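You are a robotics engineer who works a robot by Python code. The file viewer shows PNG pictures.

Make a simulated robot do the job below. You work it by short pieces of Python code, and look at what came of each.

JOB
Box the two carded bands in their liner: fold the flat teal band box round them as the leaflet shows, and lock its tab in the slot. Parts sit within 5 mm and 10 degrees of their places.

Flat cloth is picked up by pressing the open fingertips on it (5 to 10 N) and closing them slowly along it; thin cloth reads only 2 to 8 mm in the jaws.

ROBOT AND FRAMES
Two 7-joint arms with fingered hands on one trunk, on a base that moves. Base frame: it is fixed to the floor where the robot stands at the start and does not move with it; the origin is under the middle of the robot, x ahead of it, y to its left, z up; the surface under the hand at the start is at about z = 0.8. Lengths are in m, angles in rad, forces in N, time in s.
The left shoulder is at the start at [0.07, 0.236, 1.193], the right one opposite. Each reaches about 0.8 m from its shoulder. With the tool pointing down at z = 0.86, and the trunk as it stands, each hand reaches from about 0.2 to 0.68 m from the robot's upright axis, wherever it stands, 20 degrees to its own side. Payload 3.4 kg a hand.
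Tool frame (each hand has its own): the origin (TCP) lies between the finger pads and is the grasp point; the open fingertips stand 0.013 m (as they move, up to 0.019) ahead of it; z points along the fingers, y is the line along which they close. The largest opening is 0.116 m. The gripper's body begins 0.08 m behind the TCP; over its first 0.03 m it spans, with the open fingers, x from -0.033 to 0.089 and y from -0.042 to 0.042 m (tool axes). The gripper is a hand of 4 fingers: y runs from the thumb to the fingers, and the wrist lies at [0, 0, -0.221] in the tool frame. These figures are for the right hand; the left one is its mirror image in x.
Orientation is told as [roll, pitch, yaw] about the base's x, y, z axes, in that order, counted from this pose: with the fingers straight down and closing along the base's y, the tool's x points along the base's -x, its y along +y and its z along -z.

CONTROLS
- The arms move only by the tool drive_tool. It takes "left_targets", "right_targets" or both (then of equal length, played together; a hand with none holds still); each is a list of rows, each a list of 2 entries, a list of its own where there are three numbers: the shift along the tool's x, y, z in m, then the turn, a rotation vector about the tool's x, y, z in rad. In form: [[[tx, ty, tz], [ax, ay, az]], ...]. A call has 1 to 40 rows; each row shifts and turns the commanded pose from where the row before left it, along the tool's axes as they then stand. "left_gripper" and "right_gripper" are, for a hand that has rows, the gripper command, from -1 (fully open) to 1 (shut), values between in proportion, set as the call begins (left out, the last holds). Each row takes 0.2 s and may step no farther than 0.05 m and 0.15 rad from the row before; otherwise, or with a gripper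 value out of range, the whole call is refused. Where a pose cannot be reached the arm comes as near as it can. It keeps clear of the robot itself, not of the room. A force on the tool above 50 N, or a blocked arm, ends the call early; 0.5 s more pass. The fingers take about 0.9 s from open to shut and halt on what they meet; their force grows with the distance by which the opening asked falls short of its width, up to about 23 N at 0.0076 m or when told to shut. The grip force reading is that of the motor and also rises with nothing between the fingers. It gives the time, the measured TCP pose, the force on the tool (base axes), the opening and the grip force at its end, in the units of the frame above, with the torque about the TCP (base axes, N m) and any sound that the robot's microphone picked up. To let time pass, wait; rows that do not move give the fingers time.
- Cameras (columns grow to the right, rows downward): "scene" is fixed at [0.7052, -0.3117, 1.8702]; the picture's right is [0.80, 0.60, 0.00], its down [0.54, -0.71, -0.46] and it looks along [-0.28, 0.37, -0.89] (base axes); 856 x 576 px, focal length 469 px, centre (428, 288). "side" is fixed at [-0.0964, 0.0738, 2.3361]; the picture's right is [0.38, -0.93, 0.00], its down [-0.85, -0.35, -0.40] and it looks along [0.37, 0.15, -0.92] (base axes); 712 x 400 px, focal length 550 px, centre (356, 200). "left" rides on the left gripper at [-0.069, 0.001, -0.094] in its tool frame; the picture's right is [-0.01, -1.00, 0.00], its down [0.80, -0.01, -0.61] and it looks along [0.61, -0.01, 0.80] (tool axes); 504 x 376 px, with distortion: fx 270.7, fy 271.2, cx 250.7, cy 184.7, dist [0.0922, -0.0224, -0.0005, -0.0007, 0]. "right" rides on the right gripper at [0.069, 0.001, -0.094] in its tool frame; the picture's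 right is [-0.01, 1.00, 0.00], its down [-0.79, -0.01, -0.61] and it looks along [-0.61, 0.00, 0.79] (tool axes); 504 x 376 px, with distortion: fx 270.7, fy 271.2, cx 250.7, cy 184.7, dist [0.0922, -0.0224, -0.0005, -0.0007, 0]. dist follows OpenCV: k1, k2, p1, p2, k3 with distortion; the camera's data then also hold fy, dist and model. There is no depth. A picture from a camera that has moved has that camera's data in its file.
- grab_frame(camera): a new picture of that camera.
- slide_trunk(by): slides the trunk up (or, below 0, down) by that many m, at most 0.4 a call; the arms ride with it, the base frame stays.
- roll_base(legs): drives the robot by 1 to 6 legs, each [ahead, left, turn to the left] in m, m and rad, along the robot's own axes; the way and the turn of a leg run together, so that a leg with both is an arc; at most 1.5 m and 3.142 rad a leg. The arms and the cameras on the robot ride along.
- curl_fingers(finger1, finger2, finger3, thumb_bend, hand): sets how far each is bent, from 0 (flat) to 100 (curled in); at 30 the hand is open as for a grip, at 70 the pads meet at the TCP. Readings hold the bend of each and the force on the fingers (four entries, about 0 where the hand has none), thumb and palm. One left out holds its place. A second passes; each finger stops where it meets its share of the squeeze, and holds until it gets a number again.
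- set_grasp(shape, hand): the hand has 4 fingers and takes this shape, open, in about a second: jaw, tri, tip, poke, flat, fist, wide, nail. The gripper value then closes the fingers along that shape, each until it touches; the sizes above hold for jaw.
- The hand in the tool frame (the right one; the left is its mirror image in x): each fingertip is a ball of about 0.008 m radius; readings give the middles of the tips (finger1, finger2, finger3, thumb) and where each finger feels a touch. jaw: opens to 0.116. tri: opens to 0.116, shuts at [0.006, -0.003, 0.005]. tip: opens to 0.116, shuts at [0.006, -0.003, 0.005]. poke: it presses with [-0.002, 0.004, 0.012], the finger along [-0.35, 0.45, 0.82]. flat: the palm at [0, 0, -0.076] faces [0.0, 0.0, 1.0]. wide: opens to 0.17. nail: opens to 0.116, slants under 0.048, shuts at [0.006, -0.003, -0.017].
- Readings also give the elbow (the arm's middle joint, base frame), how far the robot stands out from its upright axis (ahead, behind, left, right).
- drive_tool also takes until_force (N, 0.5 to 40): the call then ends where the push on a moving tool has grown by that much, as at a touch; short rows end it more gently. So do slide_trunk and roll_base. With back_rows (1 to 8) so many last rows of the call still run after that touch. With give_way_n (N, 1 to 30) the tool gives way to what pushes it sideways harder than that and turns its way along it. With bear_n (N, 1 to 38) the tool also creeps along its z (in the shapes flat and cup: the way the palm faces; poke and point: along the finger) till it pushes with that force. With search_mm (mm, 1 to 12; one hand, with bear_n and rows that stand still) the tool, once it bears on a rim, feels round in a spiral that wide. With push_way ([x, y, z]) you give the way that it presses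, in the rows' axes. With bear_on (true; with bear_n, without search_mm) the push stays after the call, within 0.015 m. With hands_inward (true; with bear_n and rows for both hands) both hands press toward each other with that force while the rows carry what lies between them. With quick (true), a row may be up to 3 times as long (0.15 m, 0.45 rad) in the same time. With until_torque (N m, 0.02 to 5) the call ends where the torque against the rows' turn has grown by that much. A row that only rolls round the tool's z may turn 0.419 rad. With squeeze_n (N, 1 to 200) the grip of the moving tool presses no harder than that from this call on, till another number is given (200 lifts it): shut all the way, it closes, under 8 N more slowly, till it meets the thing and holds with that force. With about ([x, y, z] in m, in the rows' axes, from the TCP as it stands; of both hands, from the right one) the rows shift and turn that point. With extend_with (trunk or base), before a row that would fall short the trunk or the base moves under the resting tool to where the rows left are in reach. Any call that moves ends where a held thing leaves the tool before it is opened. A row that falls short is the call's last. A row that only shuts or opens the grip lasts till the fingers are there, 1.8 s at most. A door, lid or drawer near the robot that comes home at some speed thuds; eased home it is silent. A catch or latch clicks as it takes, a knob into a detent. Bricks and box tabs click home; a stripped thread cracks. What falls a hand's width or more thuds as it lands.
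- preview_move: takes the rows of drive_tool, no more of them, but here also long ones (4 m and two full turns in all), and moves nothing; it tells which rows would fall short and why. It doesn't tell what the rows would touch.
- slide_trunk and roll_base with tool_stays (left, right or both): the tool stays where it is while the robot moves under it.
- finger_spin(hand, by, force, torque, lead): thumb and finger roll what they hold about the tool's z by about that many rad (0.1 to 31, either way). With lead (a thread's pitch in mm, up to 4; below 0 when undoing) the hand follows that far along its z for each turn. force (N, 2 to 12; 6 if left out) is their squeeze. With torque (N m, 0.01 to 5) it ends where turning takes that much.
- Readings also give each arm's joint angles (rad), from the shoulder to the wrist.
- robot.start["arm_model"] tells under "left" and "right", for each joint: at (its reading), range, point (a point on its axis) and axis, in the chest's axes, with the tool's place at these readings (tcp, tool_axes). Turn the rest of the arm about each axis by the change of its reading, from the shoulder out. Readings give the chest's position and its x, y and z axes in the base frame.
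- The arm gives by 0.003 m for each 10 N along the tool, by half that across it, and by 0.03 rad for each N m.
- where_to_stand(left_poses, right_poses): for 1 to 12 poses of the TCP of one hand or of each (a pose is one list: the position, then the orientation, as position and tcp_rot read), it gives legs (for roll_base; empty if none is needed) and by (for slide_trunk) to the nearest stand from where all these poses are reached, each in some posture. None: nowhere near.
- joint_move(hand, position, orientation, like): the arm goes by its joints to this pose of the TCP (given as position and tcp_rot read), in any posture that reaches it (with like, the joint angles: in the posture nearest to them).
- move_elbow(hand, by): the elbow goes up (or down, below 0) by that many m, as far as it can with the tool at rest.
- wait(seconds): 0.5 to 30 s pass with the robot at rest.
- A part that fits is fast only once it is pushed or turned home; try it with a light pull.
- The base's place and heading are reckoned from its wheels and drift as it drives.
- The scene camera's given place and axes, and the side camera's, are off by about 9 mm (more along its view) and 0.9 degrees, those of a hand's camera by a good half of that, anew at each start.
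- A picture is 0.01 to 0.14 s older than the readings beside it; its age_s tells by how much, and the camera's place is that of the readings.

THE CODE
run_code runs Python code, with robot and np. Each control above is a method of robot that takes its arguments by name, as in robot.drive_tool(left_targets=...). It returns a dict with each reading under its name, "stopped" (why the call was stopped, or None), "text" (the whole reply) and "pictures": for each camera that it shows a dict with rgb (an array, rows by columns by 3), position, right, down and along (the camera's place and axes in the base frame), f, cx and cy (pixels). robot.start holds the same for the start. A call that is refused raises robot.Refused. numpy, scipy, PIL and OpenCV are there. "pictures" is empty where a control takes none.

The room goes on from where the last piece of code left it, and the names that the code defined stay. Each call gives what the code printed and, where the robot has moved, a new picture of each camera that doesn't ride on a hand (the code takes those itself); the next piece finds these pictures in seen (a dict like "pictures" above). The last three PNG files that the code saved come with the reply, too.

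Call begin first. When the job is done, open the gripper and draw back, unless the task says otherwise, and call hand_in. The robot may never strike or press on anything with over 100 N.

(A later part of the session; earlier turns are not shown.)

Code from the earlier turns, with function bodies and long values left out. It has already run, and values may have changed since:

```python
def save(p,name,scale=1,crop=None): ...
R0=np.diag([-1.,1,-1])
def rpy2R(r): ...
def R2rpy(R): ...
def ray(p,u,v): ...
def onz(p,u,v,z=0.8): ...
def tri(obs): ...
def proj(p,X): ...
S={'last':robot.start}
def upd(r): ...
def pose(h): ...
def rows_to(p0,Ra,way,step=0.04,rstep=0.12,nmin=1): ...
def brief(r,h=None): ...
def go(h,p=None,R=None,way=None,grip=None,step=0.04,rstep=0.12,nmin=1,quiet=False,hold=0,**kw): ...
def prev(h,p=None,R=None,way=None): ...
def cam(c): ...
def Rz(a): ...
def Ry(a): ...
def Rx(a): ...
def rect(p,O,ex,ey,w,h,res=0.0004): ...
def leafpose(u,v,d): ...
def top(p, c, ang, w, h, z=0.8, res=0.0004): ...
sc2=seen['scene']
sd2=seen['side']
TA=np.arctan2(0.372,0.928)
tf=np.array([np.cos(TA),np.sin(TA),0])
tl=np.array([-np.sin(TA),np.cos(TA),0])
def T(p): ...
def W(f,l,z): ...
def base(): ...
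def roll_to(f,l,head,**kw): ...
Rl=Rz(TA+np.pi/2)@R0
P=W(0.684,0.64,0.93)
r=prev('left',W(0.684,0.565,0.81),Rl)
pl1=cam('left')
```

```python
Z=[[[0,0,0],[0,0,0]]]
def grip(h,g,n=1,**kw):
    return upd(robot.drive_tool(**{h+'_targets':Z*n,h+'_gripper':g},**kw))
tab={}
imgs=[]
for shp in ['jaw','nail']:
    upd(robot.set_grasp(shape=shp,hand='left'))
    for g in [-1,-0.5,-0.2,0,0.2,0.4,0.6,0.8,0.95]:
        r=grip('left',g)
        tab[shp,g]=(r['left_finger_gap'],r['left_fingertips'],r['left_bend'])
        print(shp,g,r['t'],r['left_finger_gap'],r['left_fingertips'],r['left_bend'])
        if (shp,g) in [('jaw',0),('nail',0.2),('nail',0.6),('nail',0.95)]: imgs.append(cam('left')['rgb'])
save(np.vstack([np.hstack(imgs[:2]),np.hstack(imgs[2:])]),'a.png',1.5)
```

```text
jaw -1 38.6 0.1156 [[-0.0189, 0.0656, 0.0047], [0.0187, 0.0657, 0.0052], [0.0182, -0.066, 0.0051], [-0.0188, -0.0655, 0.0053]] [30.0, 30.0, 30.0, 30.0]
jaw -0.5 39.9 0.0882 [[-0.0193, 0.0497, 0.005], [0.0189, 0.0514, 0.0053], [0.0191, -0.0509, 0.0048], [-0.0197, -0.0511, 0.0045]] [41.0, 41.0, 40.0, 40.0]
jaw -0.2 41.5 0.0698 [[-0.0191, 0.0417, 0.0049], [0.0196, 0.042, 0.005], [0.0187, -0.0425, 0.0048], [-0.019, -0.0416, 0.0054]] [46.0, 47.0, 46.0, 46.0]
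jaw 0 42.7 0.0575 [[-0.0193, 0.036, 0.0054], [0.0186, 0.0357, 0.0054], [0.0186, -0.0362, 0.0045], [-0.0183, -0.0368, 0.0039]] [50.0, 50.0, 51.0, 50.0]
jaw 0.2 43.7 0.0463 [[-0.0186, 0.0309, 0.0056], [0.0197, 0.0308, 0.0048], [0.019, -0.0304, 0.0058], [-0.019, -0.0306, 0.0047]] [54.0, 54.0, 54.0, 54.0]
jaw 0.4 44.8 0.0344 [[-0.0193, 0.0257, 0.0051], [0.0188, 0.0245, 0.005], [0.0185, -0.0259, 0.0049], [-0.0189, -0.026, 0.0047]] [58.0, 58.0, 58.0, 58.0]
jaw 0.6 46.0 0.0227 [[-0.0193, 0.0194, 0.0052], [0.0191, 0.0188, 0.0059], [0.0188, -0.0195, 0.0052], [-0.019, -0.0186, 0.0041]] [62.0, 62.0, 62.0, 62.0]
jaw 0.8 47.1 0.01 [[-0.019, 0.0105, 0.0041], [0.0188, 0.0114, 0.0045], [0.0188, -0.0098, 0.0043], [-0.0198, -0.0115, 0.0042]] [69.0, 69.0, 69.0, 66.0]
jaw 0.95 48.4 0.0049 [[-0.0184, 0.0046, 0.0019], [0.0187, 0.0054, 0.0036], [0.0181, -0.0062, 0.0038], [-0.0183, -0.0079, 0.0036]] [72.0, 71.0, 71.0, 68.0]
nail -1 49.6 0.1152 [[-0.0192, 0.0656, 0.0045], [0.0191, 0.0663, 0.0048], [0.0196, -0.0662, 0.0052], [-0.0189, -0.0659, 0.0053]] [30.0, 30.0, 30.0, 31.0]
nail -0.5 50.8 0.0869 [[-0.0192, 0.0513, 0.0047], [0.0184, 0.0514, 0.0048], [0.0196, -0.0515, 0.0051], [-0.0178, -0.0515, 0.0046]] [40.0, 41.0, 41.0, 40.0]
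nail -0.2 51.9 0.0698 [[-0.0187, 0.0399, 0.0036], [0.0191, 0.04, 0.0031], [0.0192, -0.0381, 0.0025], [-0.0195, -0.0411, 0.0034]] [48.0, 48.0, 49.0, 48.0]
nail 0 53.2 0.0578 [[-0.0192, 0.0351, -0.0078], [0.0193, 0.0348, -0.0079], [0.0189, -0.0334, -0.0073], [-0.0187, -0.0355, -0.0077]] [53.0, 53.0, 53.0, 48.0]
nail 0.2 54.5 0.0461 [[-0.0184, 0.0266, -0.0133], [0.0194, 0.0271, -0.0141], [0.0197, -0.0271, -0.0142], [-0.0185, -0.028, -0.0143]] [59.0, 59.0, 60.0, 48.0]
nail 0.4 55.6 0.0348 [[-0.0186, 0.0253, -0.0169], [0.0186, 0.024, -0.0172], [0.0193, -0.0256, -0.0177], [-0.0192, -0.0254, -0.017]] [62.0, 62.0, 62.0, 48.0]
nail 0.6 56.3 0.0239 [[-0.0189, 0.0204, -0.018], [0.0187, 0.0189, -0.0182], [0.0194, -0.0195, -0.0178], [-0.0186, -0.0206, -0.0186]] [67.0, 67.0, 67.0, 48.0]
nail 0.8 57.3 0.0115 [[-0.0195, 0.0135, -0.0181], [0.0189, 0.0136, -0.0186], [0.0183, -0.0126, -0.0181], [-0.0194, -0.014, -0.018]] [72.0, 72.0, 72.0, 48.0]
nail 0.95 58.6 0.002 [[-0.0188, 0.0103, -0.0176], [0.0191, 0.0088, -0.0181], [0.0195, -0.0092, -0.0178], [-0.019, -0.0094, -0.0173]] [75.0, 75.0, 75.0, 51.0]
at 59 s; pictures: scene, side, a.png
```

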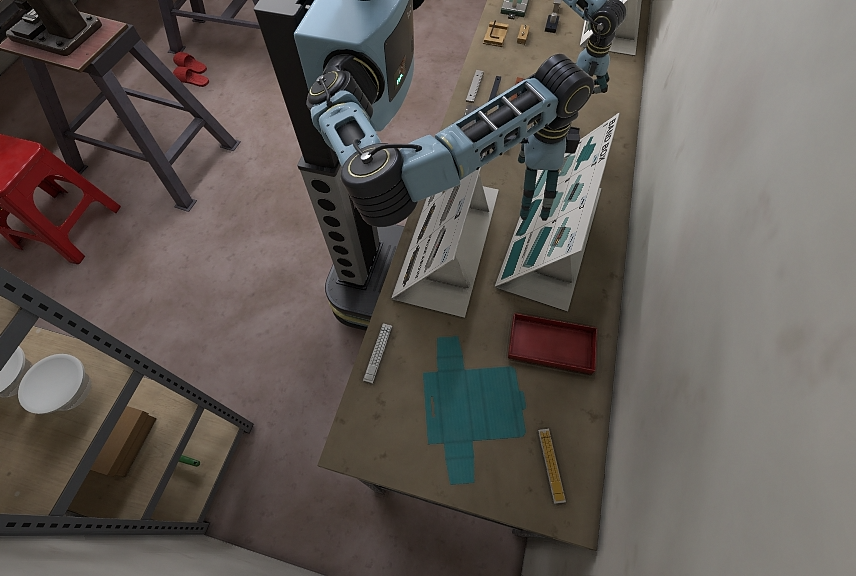

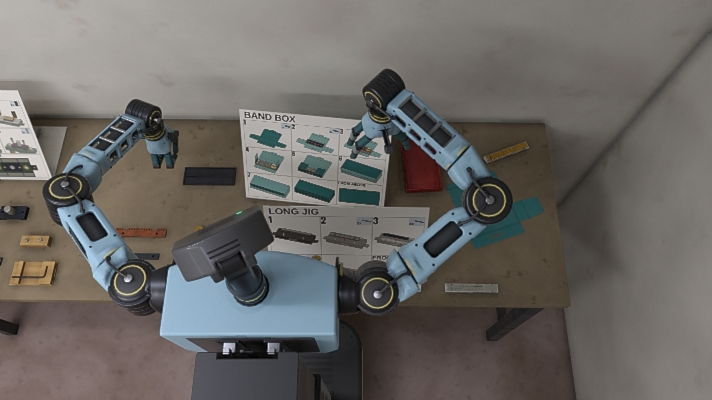

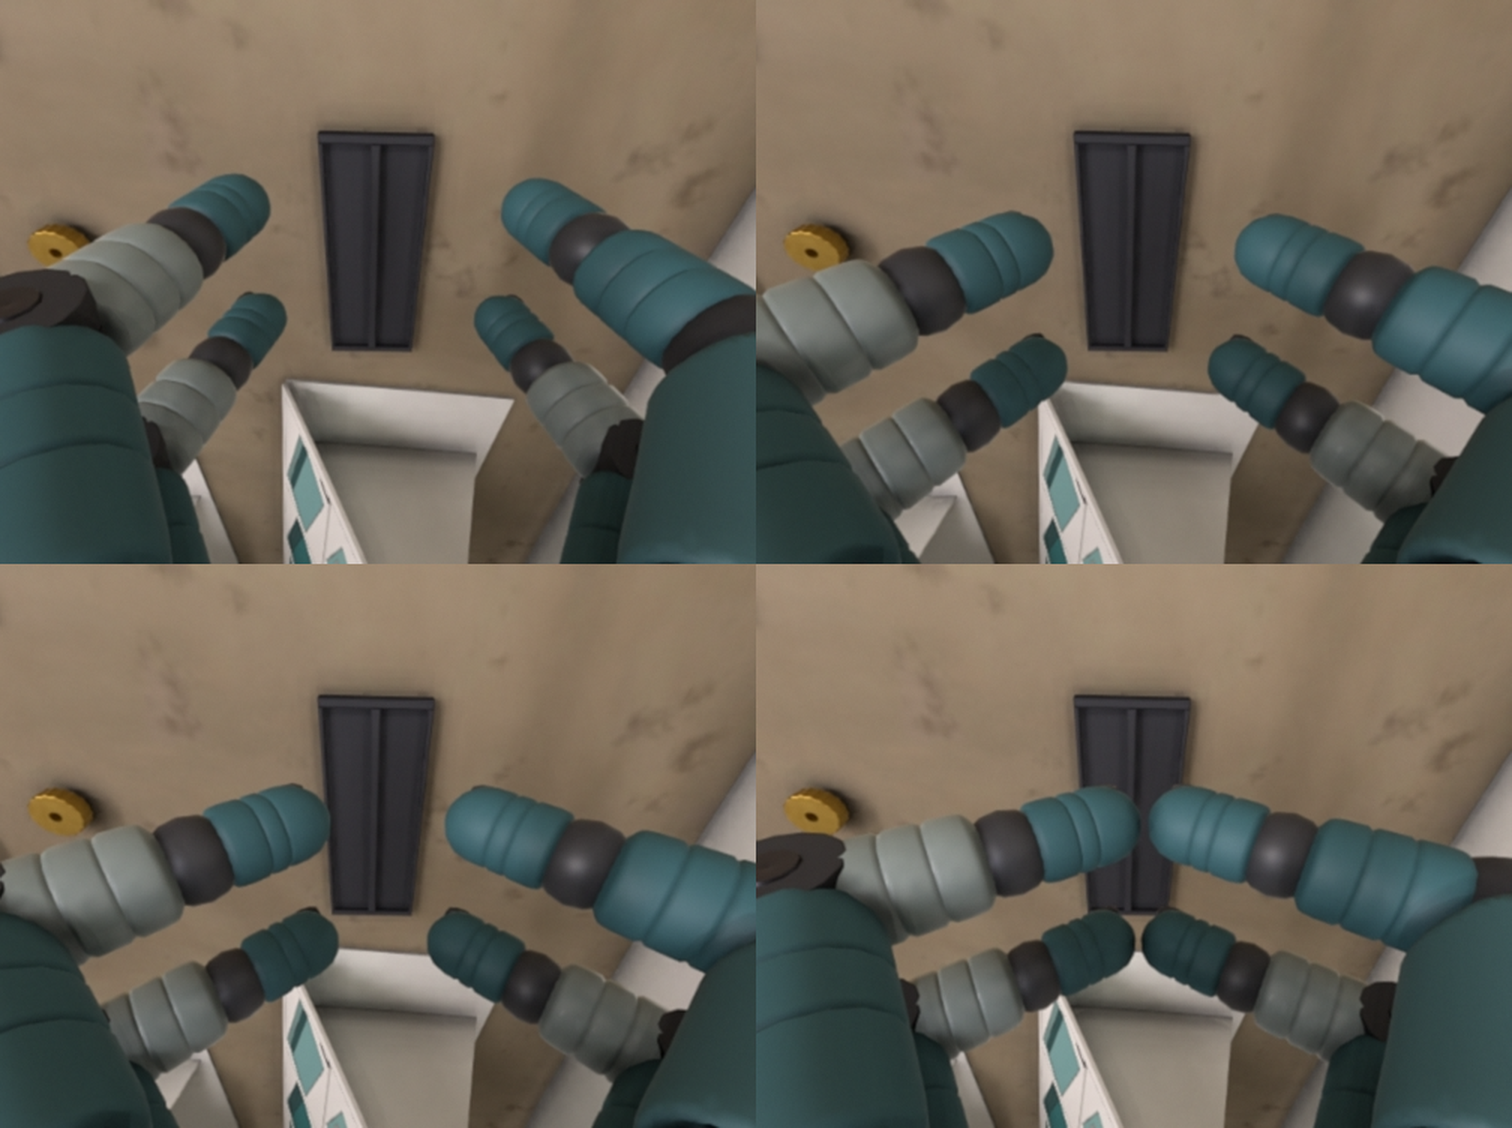

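```python
upd(robot.set_grasp(shape='jaw',hand='left'))
def g_of(gap): return float(np.clip(1-2*gap/0.116,-1,1))
Rl=Rz(TA+np.pi/2-0.013)@R0
go('left',W(0.680,0.554,0.85),Rl,grip=g_of(0.085))
pl2=cam('left'); save(pl2,'a.png',2.5)
save(top(pl2,W(0.680,0.554,0),TA,0.24,0.16,z=0.806,res=0.0002),'b.png')
print(T(pose('left')[0]))
```

```text
L t 61.2 p [0.4259, 0.7674, 0.8499] rpy [-0.002, -0.004, 1.94] F [0.3, -0.8, 0.3] gap 0.085 gf 0.1 ff [0.0, 0.0, 0.0, 0.1, 0.0, 0.0]
[0.681 0.554 0.85 ]
at 61 s; pictures: scene, side, a.png, b.png
```

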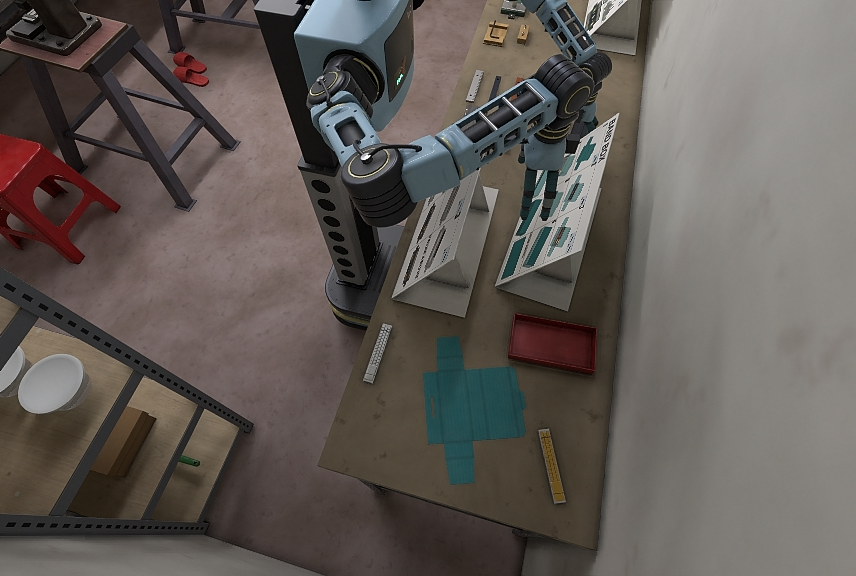

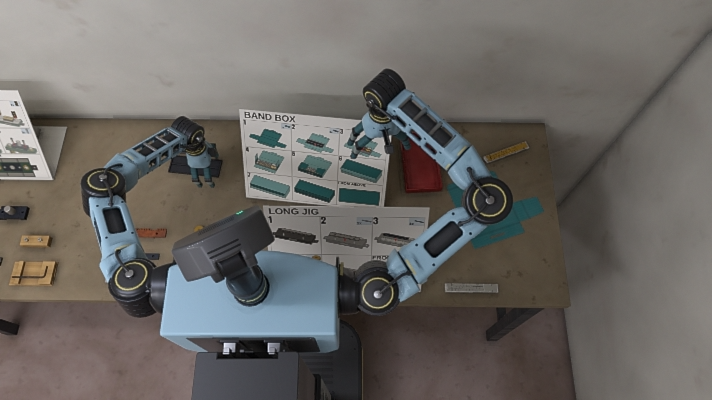

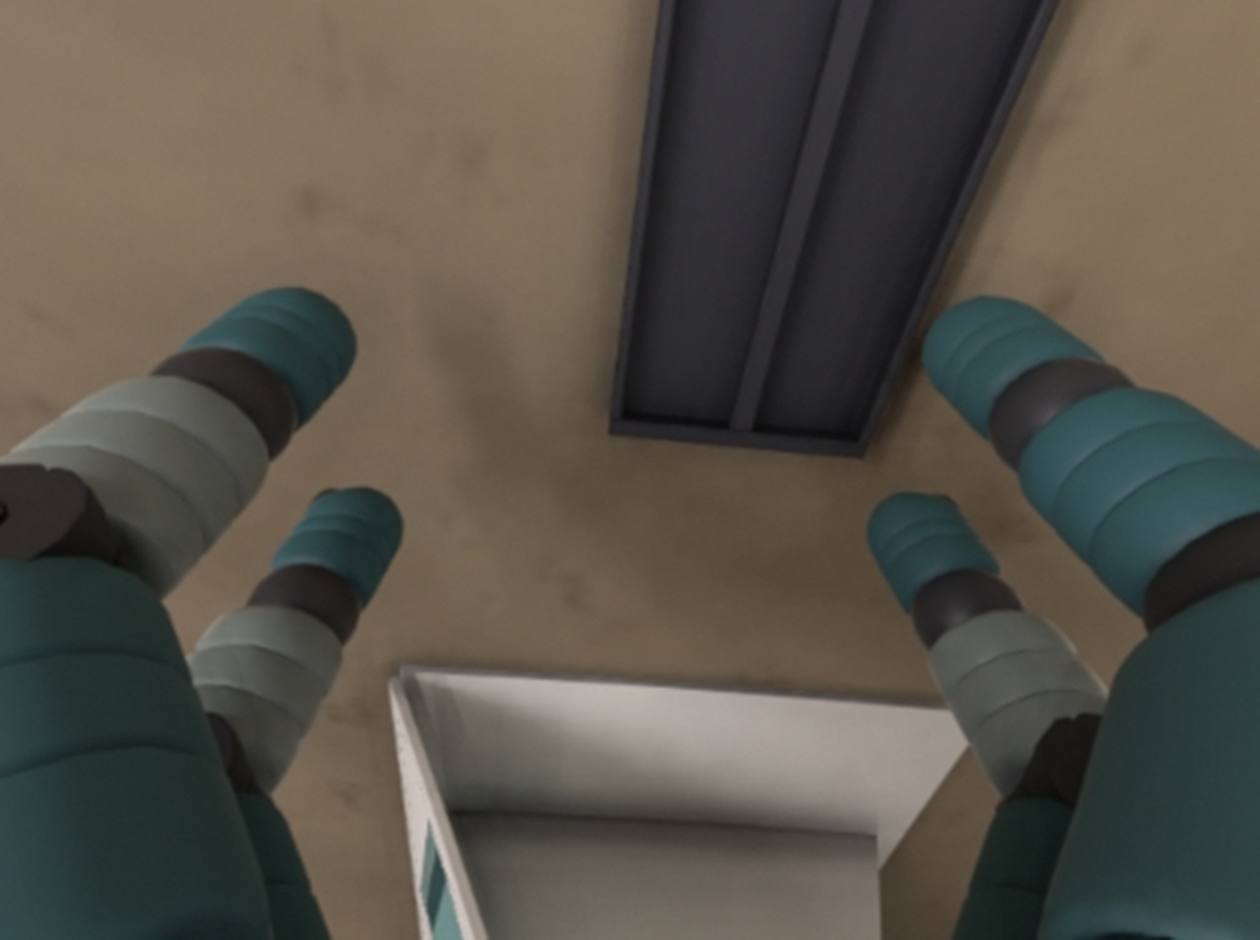

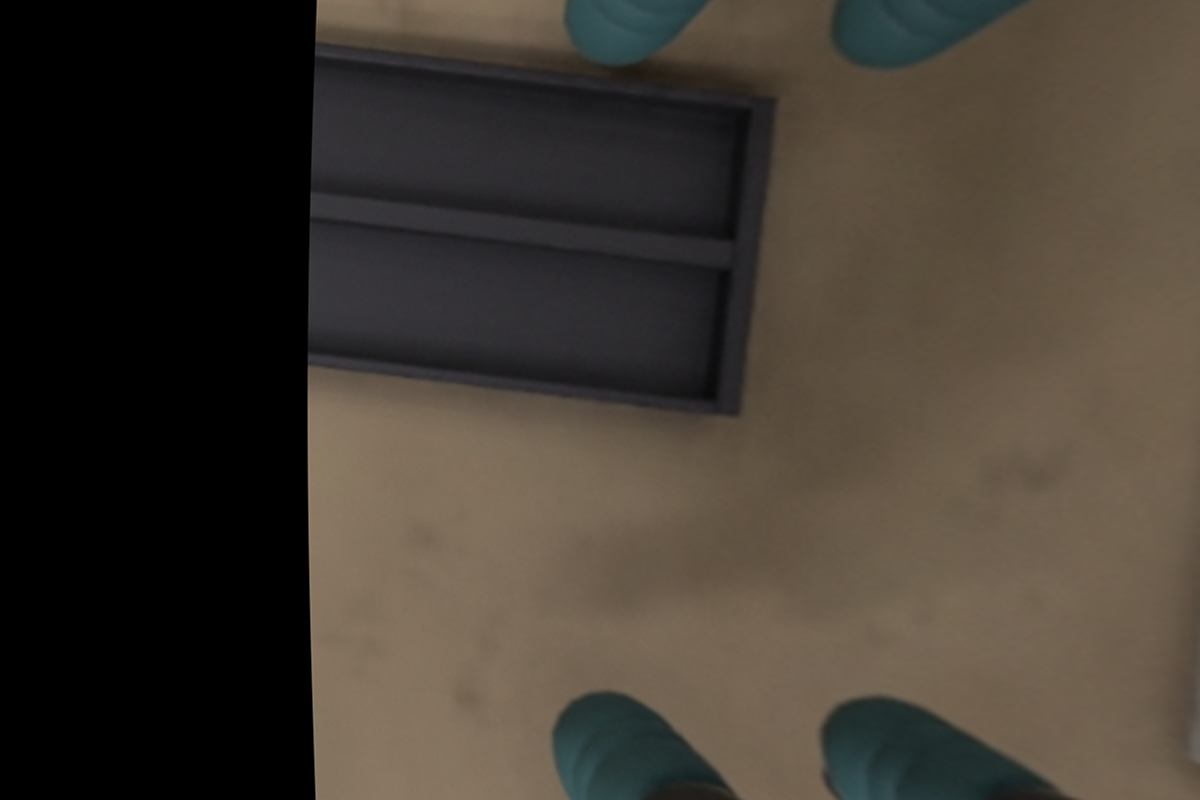

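```python
print(S['last']['text'])
r=upd(robot.wait(seconds=2)); brief(r,'left')
go('left',W(0.713,0.66,0.90),Rz(TA+np.pi/2-0.11)@R0)
pl3=cam('left'); save(pl3,'a.png',2)
save(top(pl3,W(0.713,0.60,0),TA-0.11,0.24,0.16,z=0.806,res=0.0002),'b.png')
```

```text
t: 61.2
left_position: [0.4259, 0.7674, 0.8499]
left_tcp_rot: [-0.002, -0.004, 1.94]
left_contact_force: [0.3, -0.8, 0.3]
left_torque: [0.0, -0.01, 0.0]
left_finger_gap: 0.085
left_finger_force: 0.1
left_shape: jaw
left_bend: [41.0, 41.0, 41.0, 41.0]
left_finger forces: [0.0, 0.0, 0.0, 0.1, 0.0, 0.0]
left_fingertips: [[-0.0191, 0.0497, 0.0052], [0.0188, 0.05, 0.005], [0.0188, -0.049, 0.0053], [-0.0184, -0.0502, 0.0048]]
left_joint angles: [1.358, 0.62, -1.892, 1.159, -1.56, 1.094, 0.552]
left_elbow: [0.1544, 0.7848, 1.2083]
right_position: [0.5239, 0.2613, 1.18]
right_tcp_rot: [0.006, -0.001, 0.581]
right_contact_force: [0.9, -0.6, 0.0]
right_torque: [0.0, -0.01, 0.01]
right_finger_gap: 0.1153
right_finger_force: 0.1
right_shape: jaw
right_bend: [30.0, 30.0, 30.0, 29.0]
right_finger forces: [0.0, 0.1, 0.0, 0.0, 0.0, 0.0]
right_fingertips: [[0.019, 0.0652, 0.0041], [-0.019, 0.0654, 0.0038], [-0.0184, -0.0668, 0.004], [0.0191, -0.0653, 0.005]]
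right_joint angles: [2.054, 1.011, -1.742, 1.829, -1.262, 1.731, 2.194]
right_elbow: [0.3846, -0.0078, 1.3461]
left joints allow a turn about the tool's z of: [3.491, -2.443]
trunk travel left (down, up): [-0.78, 0.16]
robot x, y, heading: [0.0112, 0.3306, 0.384]
stands out: [0.618, 0.263, 0.444, 0.522]
chest position: [0.016, 0.3291, 1.2689]
chest axes: [[0.9276, 0.3737, -0.0031], [-0.3737, 0.9276, 0.0003], [0.003, 0.0009, 1.0]]
L t 63.2 p [0.4262, 0.7676, 0.8481] rpy [-0.002, -0.002, 1.94] F [-0.2, 0.0, 0.0] gap 0.0851 gf 0.0 ff [0.1, 0.0, 0.0, 0.0, 0.0, 0.0]
L t 64.6 p [0.4169, 0.8775, 0.8996] rpy [0.005, 0.003, 1.848] F [-0.9, 0.8, 0.2] gap 0.0851 gf 0.1 ff [0.1, 0.0, 0.0, 0.0, 0.0, 0.0]
at 65 s; pictures: scene, side, a.png, b.png
```

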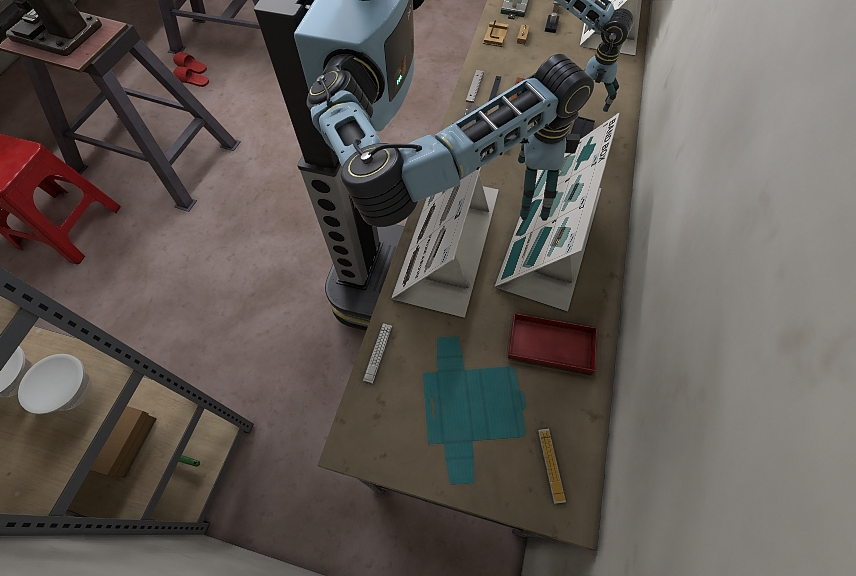

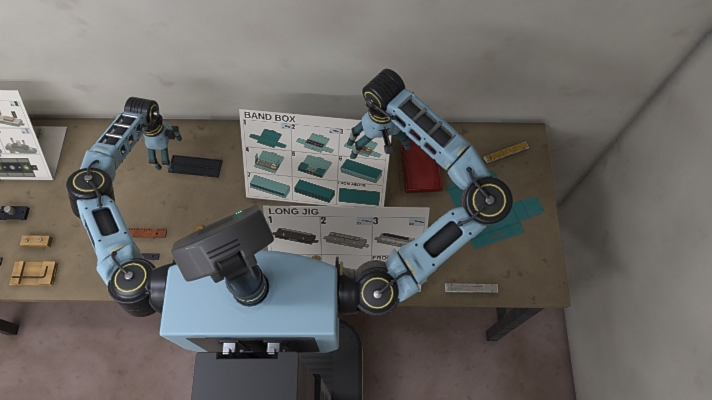

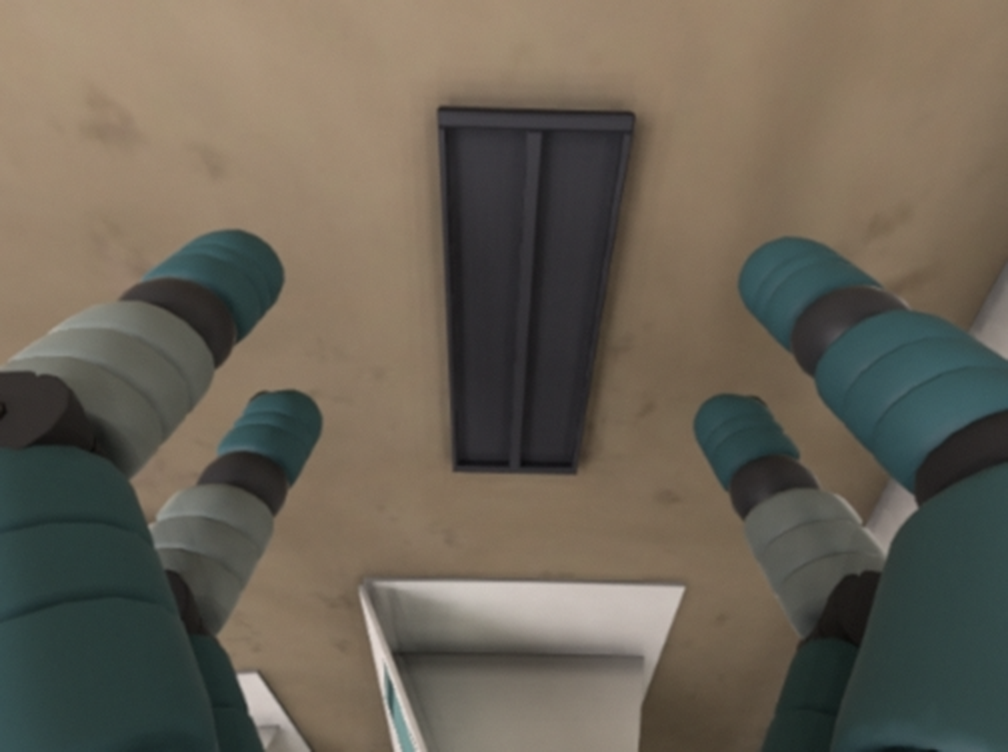

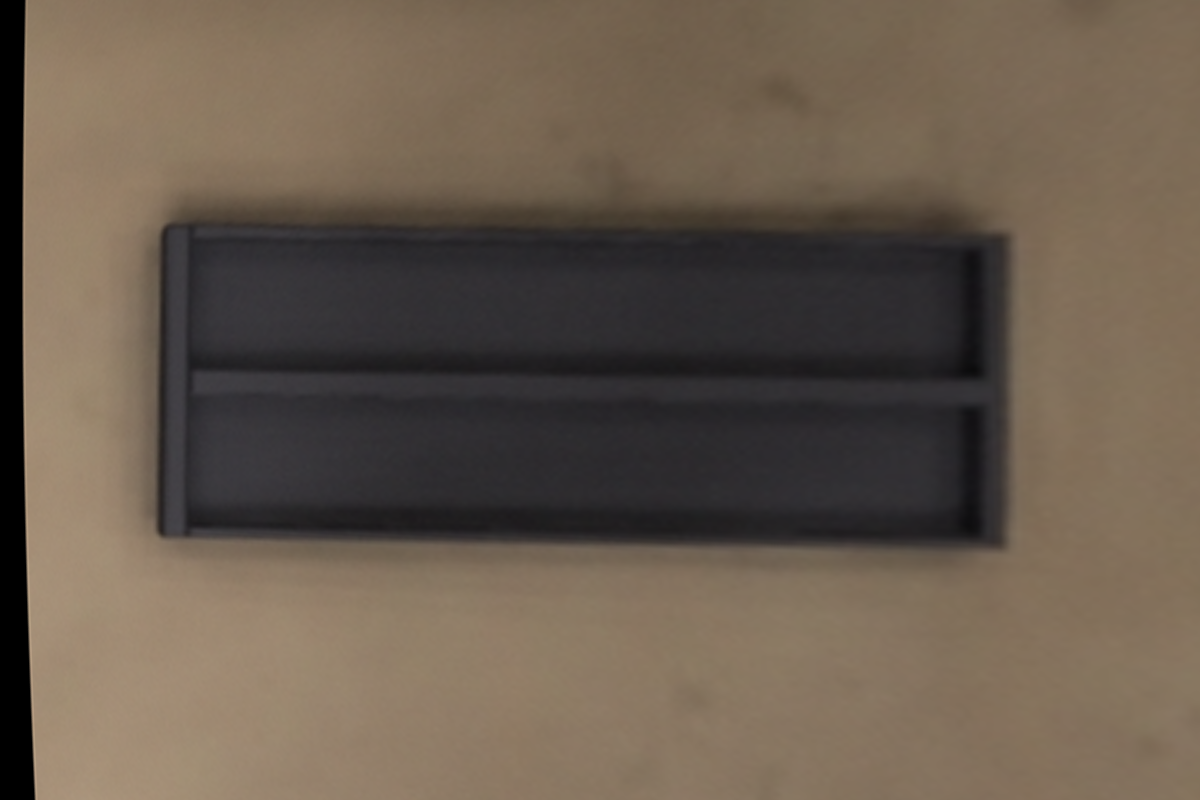

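```python
Rl=Rz(TA+np.pi/2-0.123)@R0
go('left',W(0.7155,0.603,0.835),Rl)
p=cam('left'); save(top(p,W(0.7155,0.603,0),TA-0.123,0.24,0.16,z=0.806,res=0.0002),'b.png')
```

```text
L t 65.9 p [0.4388, 0.8275, 0.8362] rpy [-0.005, -0.002, 1.828] F [0.7, 0.2, 0.4] gap 0.0851 gf 0.1 ff [0.0, 0.0, 0.1, 0.0, 0.0, 0.0]
at 66 s; pictures: scene, side, b.png
```

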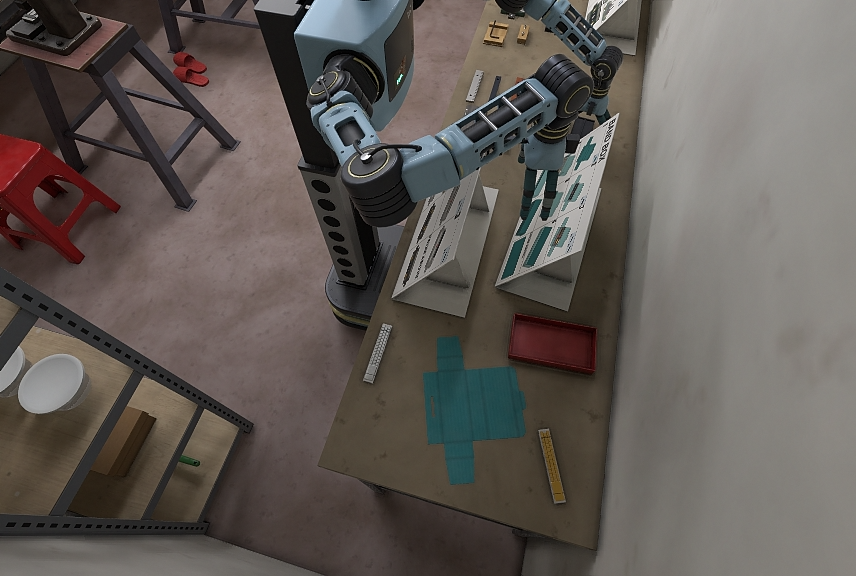

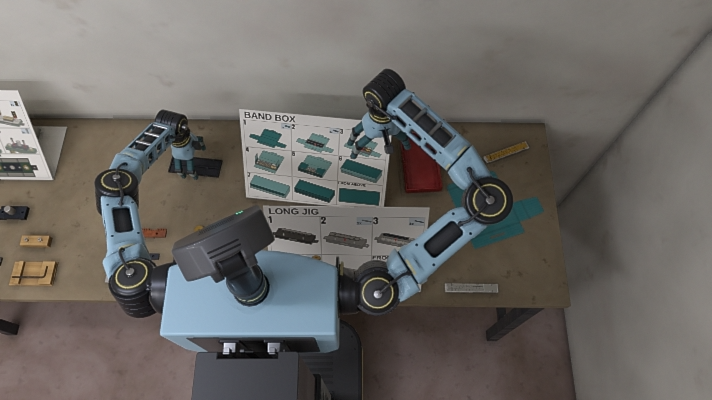

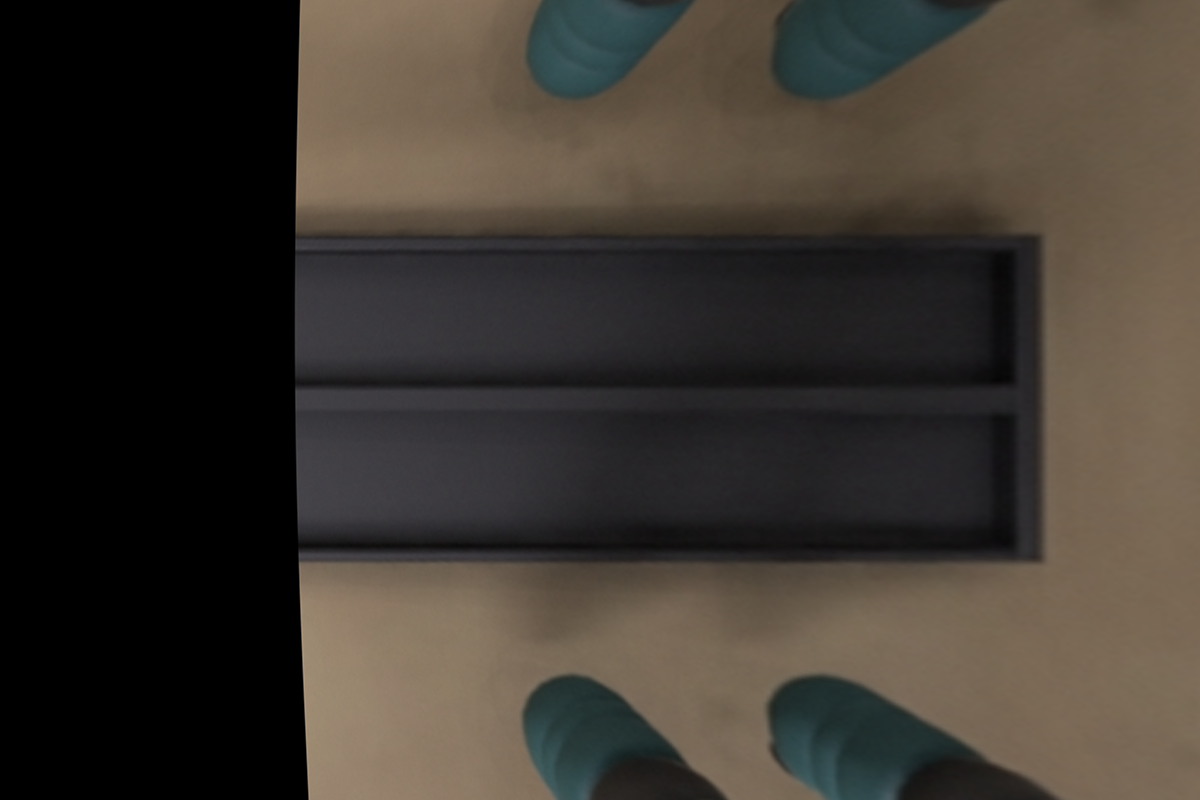

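```python
r=go('left',W(0.7165,0.603,0.805),Rl,step=0.003,until_force=2.5)
print(r['text'])
p=cam('left'); save(p,'a.png',2)
```

```text
L t 68.5 p [0.4415, 0.8267, 0.8129] rpy [0.0, 0.001, 1.829] F [0.2, -0.2, 0.8] gap 0.0851 gf 0.1 ff [0.1, 0.0, 0.5, 0.0, 0.1, 0.0]
  STOPPED: stopped in row 11 (left hand): the force on the tool changed by as much as was asked; the commanded pose now lies on the row's line, as far along as the tool got
t: 68.5
left_position: [0.4415, 0.8267, 0.8129]
left_tcp_rot: [0.0, 0.001, 1.829]
left_contact_force: [0.2, -0.2, 0.8]
left_torque: [0.03, -0.04, -0.03]
left_finger_gap: 0.0851
left_finger_force: 0.1
left_shape: jaw
left_bend: [41.0, 41.0, 41.0, 41.0]
left_finger forces: [0.1, 0.0, 0.5, 0.0, 0.1, 0.0]
left_fingertips: [[-0.0191, 0.0497, 0.0052], [0.0188, 0.05, 0.005], [0.0189, -0.0513, 0.0043], [-0.0184, -0.0502, 0.0048]]
left_touch: [-, -, [0.0178, -0.0541, 0.012], -]
left_joint angles: [1.229, 0.443, -1.838, 0.637, -1.421, 1.075, 0.075]
left_elbow: [0.1809, 0.7502, 1.1775]
right_position: [0.5246, 0.2612, 1.18]
right_tcp_rot: [0.006, 0.0, 0.581]
right_contact_force: [-0.1, 0.7, 0.4]
right_torque: [0.0, 0.02, -0.01]
right_finger_gap: 0.1153
right_finger_force: 0.0
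right_shape: jaw
right_bend: [30.0, 30.0, 30.0, 29.0]
right_finger forces: [0.1, 0.1, 0.1, 0.0, 0.1, 0.0]
right_fingertips: [[0.019, 0.0652, 0.0041], [-0.019, 0.0654, 0.0038], [-0.0184, -0.0668, 0.004], [0.0191, -0.0653, 0.005]]
right_joint angles: [2.054, 1.012, -1.744, 1.829, -1.262, 1.731, 2.194]
right_elbow: [0.3846, -0.0078, 1.3461]
left joints allow a turn about the tool's z of: [2.967, -2.967]
trunk travel left (down, up): [-0.776, 0.164]
robot x, y, heading: [0.0113, 0.3306, 0.384]
stands out: [0.656, 0.263, 0.398, 0.522]
chest position: [0.0179, 0.329, 1.2704]
chest axes: [[0.9276, 0.3737, -0.0032], [-0.3737, 0.9276, 0.0003], [0.0031, 0.001, 1.0]]
stopped in row 11 (left hand): the force on the tool changed by as much as was asked; the commanded pose now lies on the row's line, as far along as the tool got
at 68 s; pictures: scene, side, a.png
```

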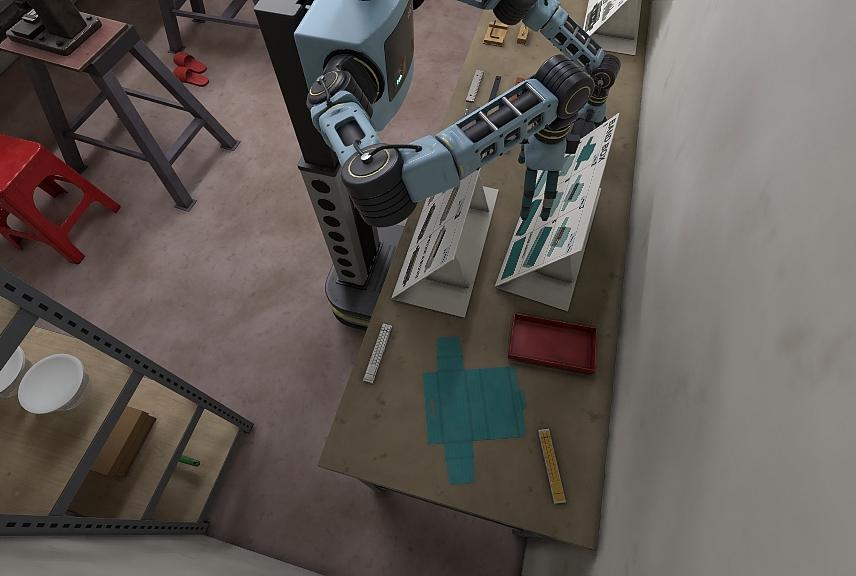

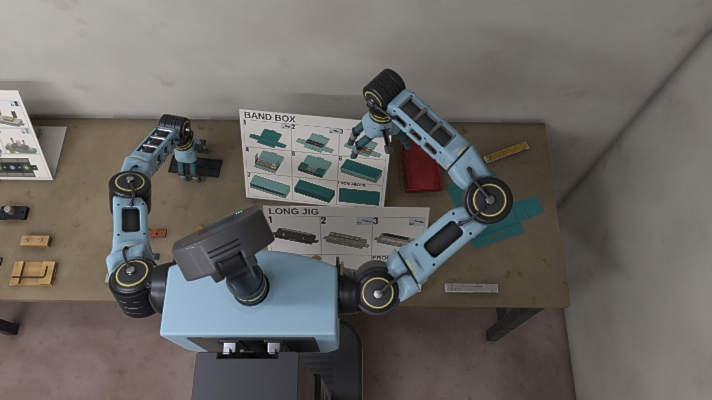

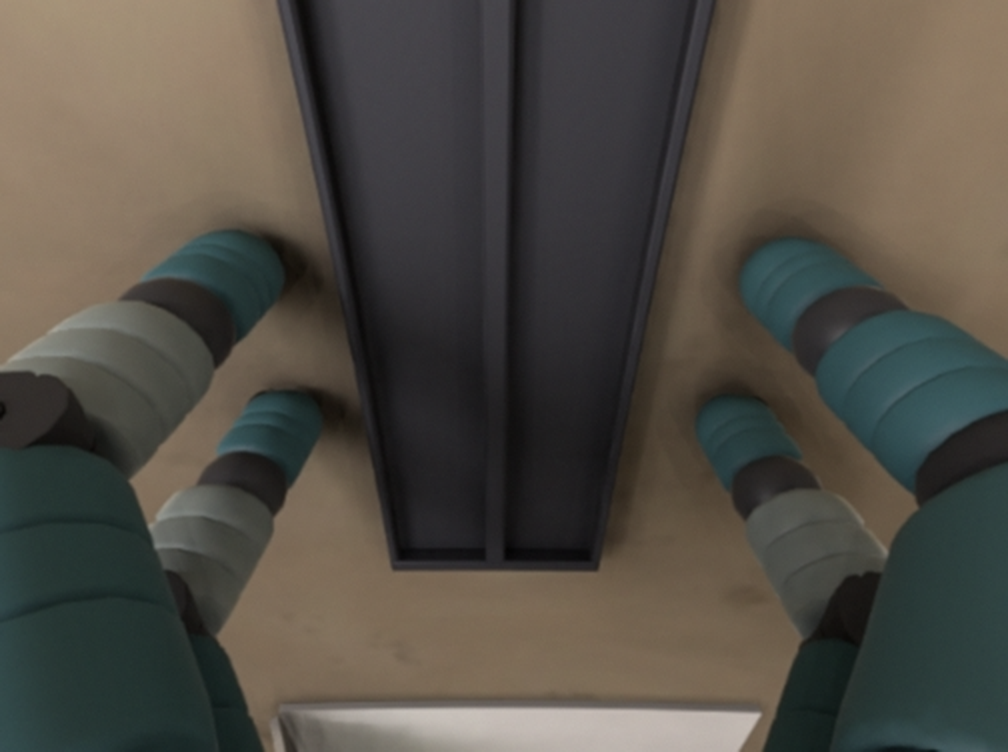

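```python
def rel(h,d,rv=(0,0,0),n=1,g=None,quiet=False,**kw):
    a={h+'_targets':[[list(map(float,np.array(d)/n)),list(map(float,np.array(rv)/n))]]*n}
    if g is not None: a[h+'_gripper']=g
    r=upd(robot.drive_tool(**a,**kw))
    if not quiet or r['stopped']: brief(r,h)
    return r
rel('left',[0,0.0025,-0.0008])
r=grip('left',1,squeeze_n=8); brief(r,'left'); print(r.get('left_touch'),r['left_fingertips'])
r=rel('left',[0,0,-0.03],n=5); print(r.get('left_touch'),r['left_fingertips'])
p=cam('left'); save(p,'a.png',2)
```

```text
L t 69.5 p [0.4381, 0.8241, 0.8138] rpy [0.002, 0.0, 1.829] F [-0.6, 0.3, 0.4] gap 0.0851 gf 0.1 ff [0.0, 0.0, 0.1, 0.0, 0.1, 0.1]
L t 71.4 p [0.4397, 0.8241, 0.8142] rpy [0.002, 0.0, 1.829] F [-0.2, -0.5, 3.2] gap 0.053 gf 4.8 ff [5.4, 5.1, 4.9, 0.0, 5.4, 0.1]
[[-0.0199, 0.0316, 0.0083], [0.019, 0.0301, 0.0082], [0.0187, -0.0303, 0.0081], [-0.0187, -0.0292, 0.008]] [[-0.019, 0.0359, 0.0041], [0.0188, 0.0351, 0.0051], [0.0196, -0.0346, 0.005], [-0.0188, -0.0336, 0.004]]
L t 72.7 p [0.4395, 0.8247, 0.828] rpy [0.002, 0.001, 1.829] F [0.2, 0.5, -0.2] gap 0.0223 gf 0.0 ff [0.0, 0.0, 0.0, 0.0, 0.1, 0.0]
  STOPPED: stopped in row 4 (left hand): the held thing left the tool; the commanded pose is now the measured one
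None [[-0.0197, 0.019, 0.0041], [0.0189, 0.0182, 0.0038], [0.0192, -0.0189, 0.0049], [-0.0188, -0.0195, 0.0054]]
at 73 s; pictures: scene, side, a.png
```

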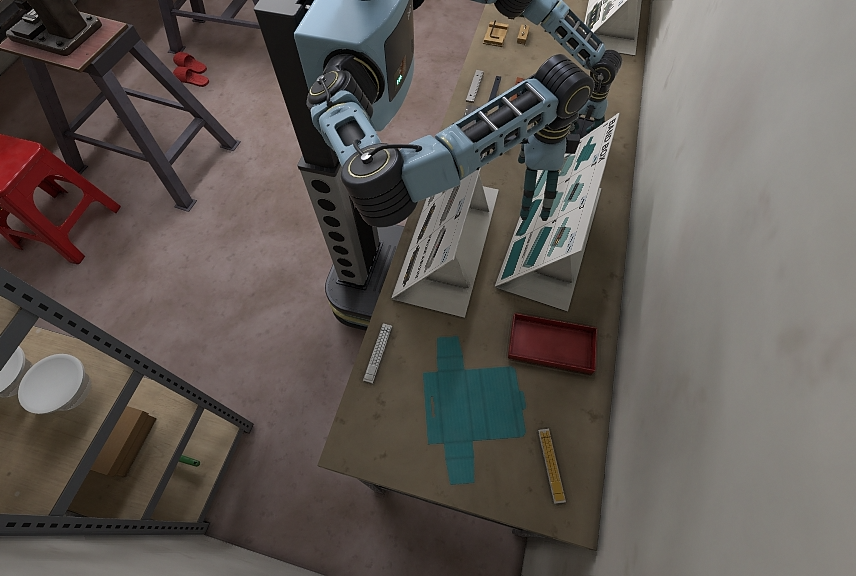

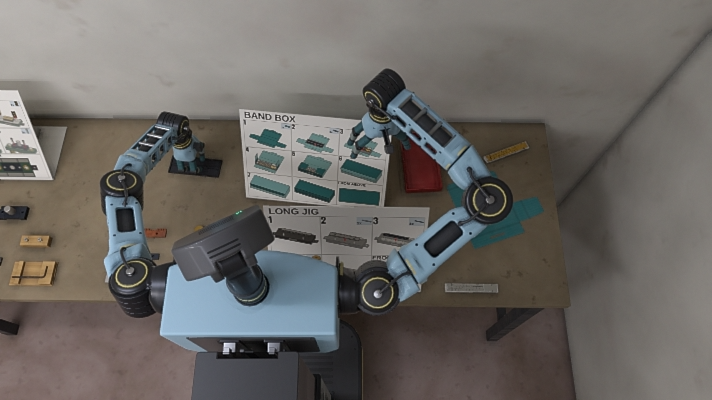

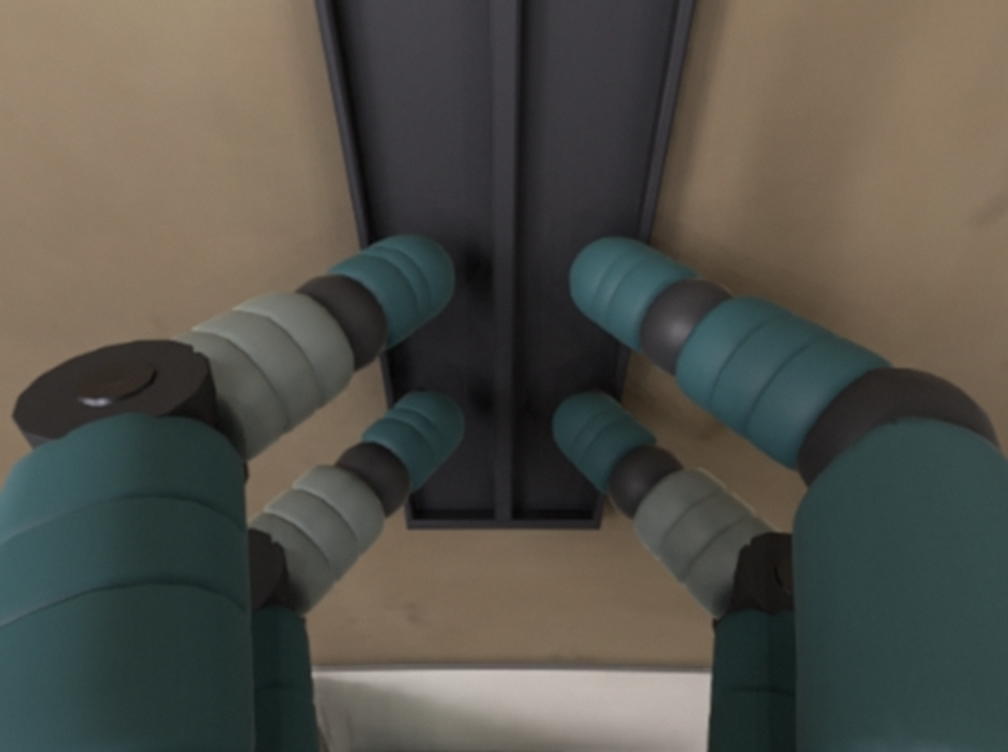

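```python
grip('left',g_of(0.072))
p0,_=pose('left')
r=go('left',[p0[0],p0[1],0.806],Rl,step=0.003,until_force=3)
r=grip('left',g_of(0.072),n=4,bear_n=3); brief(r,'left'); print(r.get('left_touch'),r['left_fingertips'])
r=grip('left',1,n=3,squeeze_n=6,bear_n=3); brief(r,'left'); print(r.get('left_touch'),r['left_fingertips'])
```

```text
L t 76.2 p [0.4404, 0.8259, 0.8139] rpy [-0.001, 0.0, 1.829] F [0.2, -0.9, 0.9] gap 0.0725 gf 0.0 ff [0.1, 0.0, 0.0, 0.0, 0.4, 0.1]
  STOPPED: stopped in row 7 (left hand): the force on the tool changed by as much as was asked; the commanded pose now lies on the row's line, as far along as the tool got
L t 77.7 p [0.4407, 0.8257, 0.8136] rpy [-0.001, 0.0, 1.829] F [-0.3, 0.8, 2.9] gap 0.0724 gf 0.0 ff [0.0, 0.0, 0.7, 0.1, 2.2, 0.0]
[None, None, [0.0195, -0.0491, 0.0135], [-0.0186, -0.0484, 0.0131]] [[-0.0194, 0.0439, 0.0046], [0.0192, 0.0431, 0.0052], [0.0183, -0.0442, 0.005], [-0.0185, -0.0437, 0.0057]]
L t 79.0 p [0.4405, 0.8257, 0.814] rpy [0.0, 0.0, 1.829] F [0.4, -0.6, 3.7] gap 0.0555 gf 5.7 ff [5.1, 4.3, 5.0, 0.1, 5.4, 0.0]
[[-0.0186, 0.0294, 0.0069], [0.0179, 0.0301, 0.0073], [0.0187, -0.032, 0.0079], [-0.0181, -0.0309, 0.0058]] [[-0.0189, 0.0352, 0.0055], [0.0191, 0.0354, 0.0047], [0.019, -0.0374, 0.0049], [-0.0183, -0.036, 0.0043]]
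at 79 s; pictures: scene, side
```

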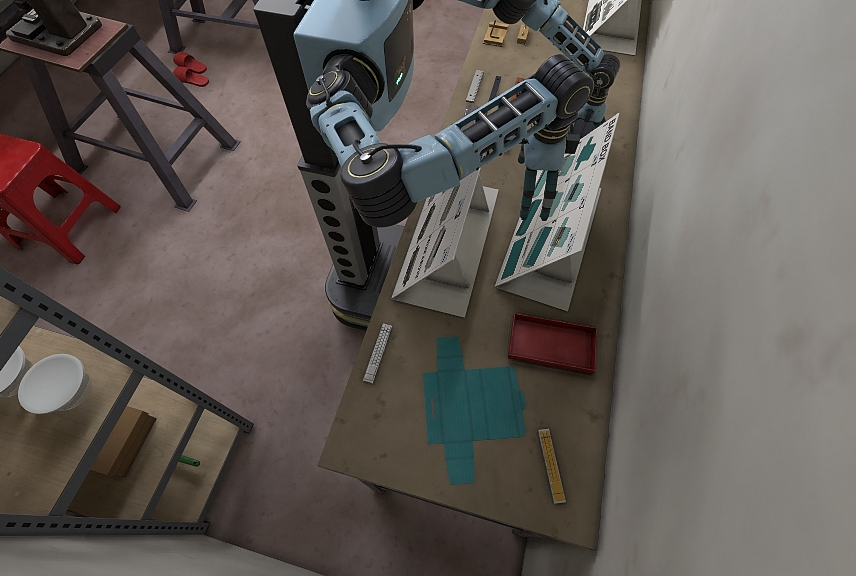

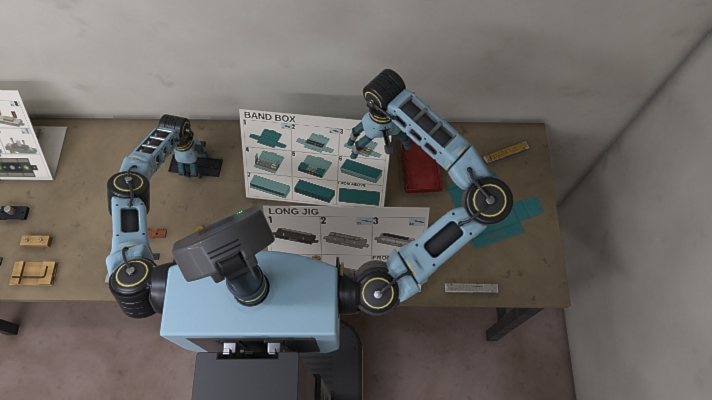

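```python
r=rel('left',[0,0,-0.006],n=4); print(r.get('left_touch'),r['left_fingertips'])
if not r['stopped']:
    r=rel('left',[0,0,-0.02],n=5); print(r.get('left_touch'),r['left_fingertips'])
    r=upd(robot.wait(seconds=2)); brief(r,'left'); print(r.get('left_touch'),r['left_fingertips'])
p=cam('left'); save(p,'a.png',2)
```

```text
L t 80.3 p [0.4404, 0.8258, 0.8192] rpy [0.003, -0.002, 1.831] F [0.0, -0.8, 4.3] gap 0.0421 gf 6.0 ff [4.2, 4.7, 4.7, 0.0, 4.3, 0.0]
[[-0.018, 0.0294, 0.0129], [0.0176, 0.029, 0.0134], [0.018, -0.0297, 0.0125], [-0.0156, -0.0302, 0.0132]] [[-0.019, 0.0267, 0.005], [0.0185, 0.027, 0.0041], [0.0186, -0.0287, 0.0038], [-0.0178, -0.0281, 0.0044]]
L t 81.9 p [0.4406, 0.8253, 0.8391] rpy [0.003, 0.003, 1.828] F [1.6, 0.6, -0.3] gap 0.042 gf 5.8 ff [4.3, 4.2, 4.2, 0.0, 4.2, 0.0]
[[-0.0192, 0.0291, 0.0129], [0.0191, 0.0297, 0.0132], [0.0196, -0.03, 0.013], [-0.0166, -0.0307, 0.0127]] [[-0.019, 0.0267, 0.005], [0.0185, 0.027, 0.0041], [0.0185, -0.0288, 0.0043], [-0.018, -0.0288, 0.0046]]
L t 83.9 p [0.4405, 0.8252, 0.8391] rpy [0.003, 0.003, 1.828] F [0.7, 0.8, -1.2] gap 0.042 gf 6.1 ff [4.4, 4.1, 4.2, 0.1, 4.2, 0.0]
[[-0.0187, 0.0283, 0.013], [0.0185, 0.0294, 0.0129], [0.0189, -0.03, 0.0131], [-0.0155, -0.0306, 0.0129]] [[-0.019, 0.0267, 0.005], [0.0185, 0.027, 0.0041], [0.0185, -0.0288, 0.0043], [-0.018, -0.0288, 0.0046]]
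at 84 s; pictures: scene, side, a.png
```

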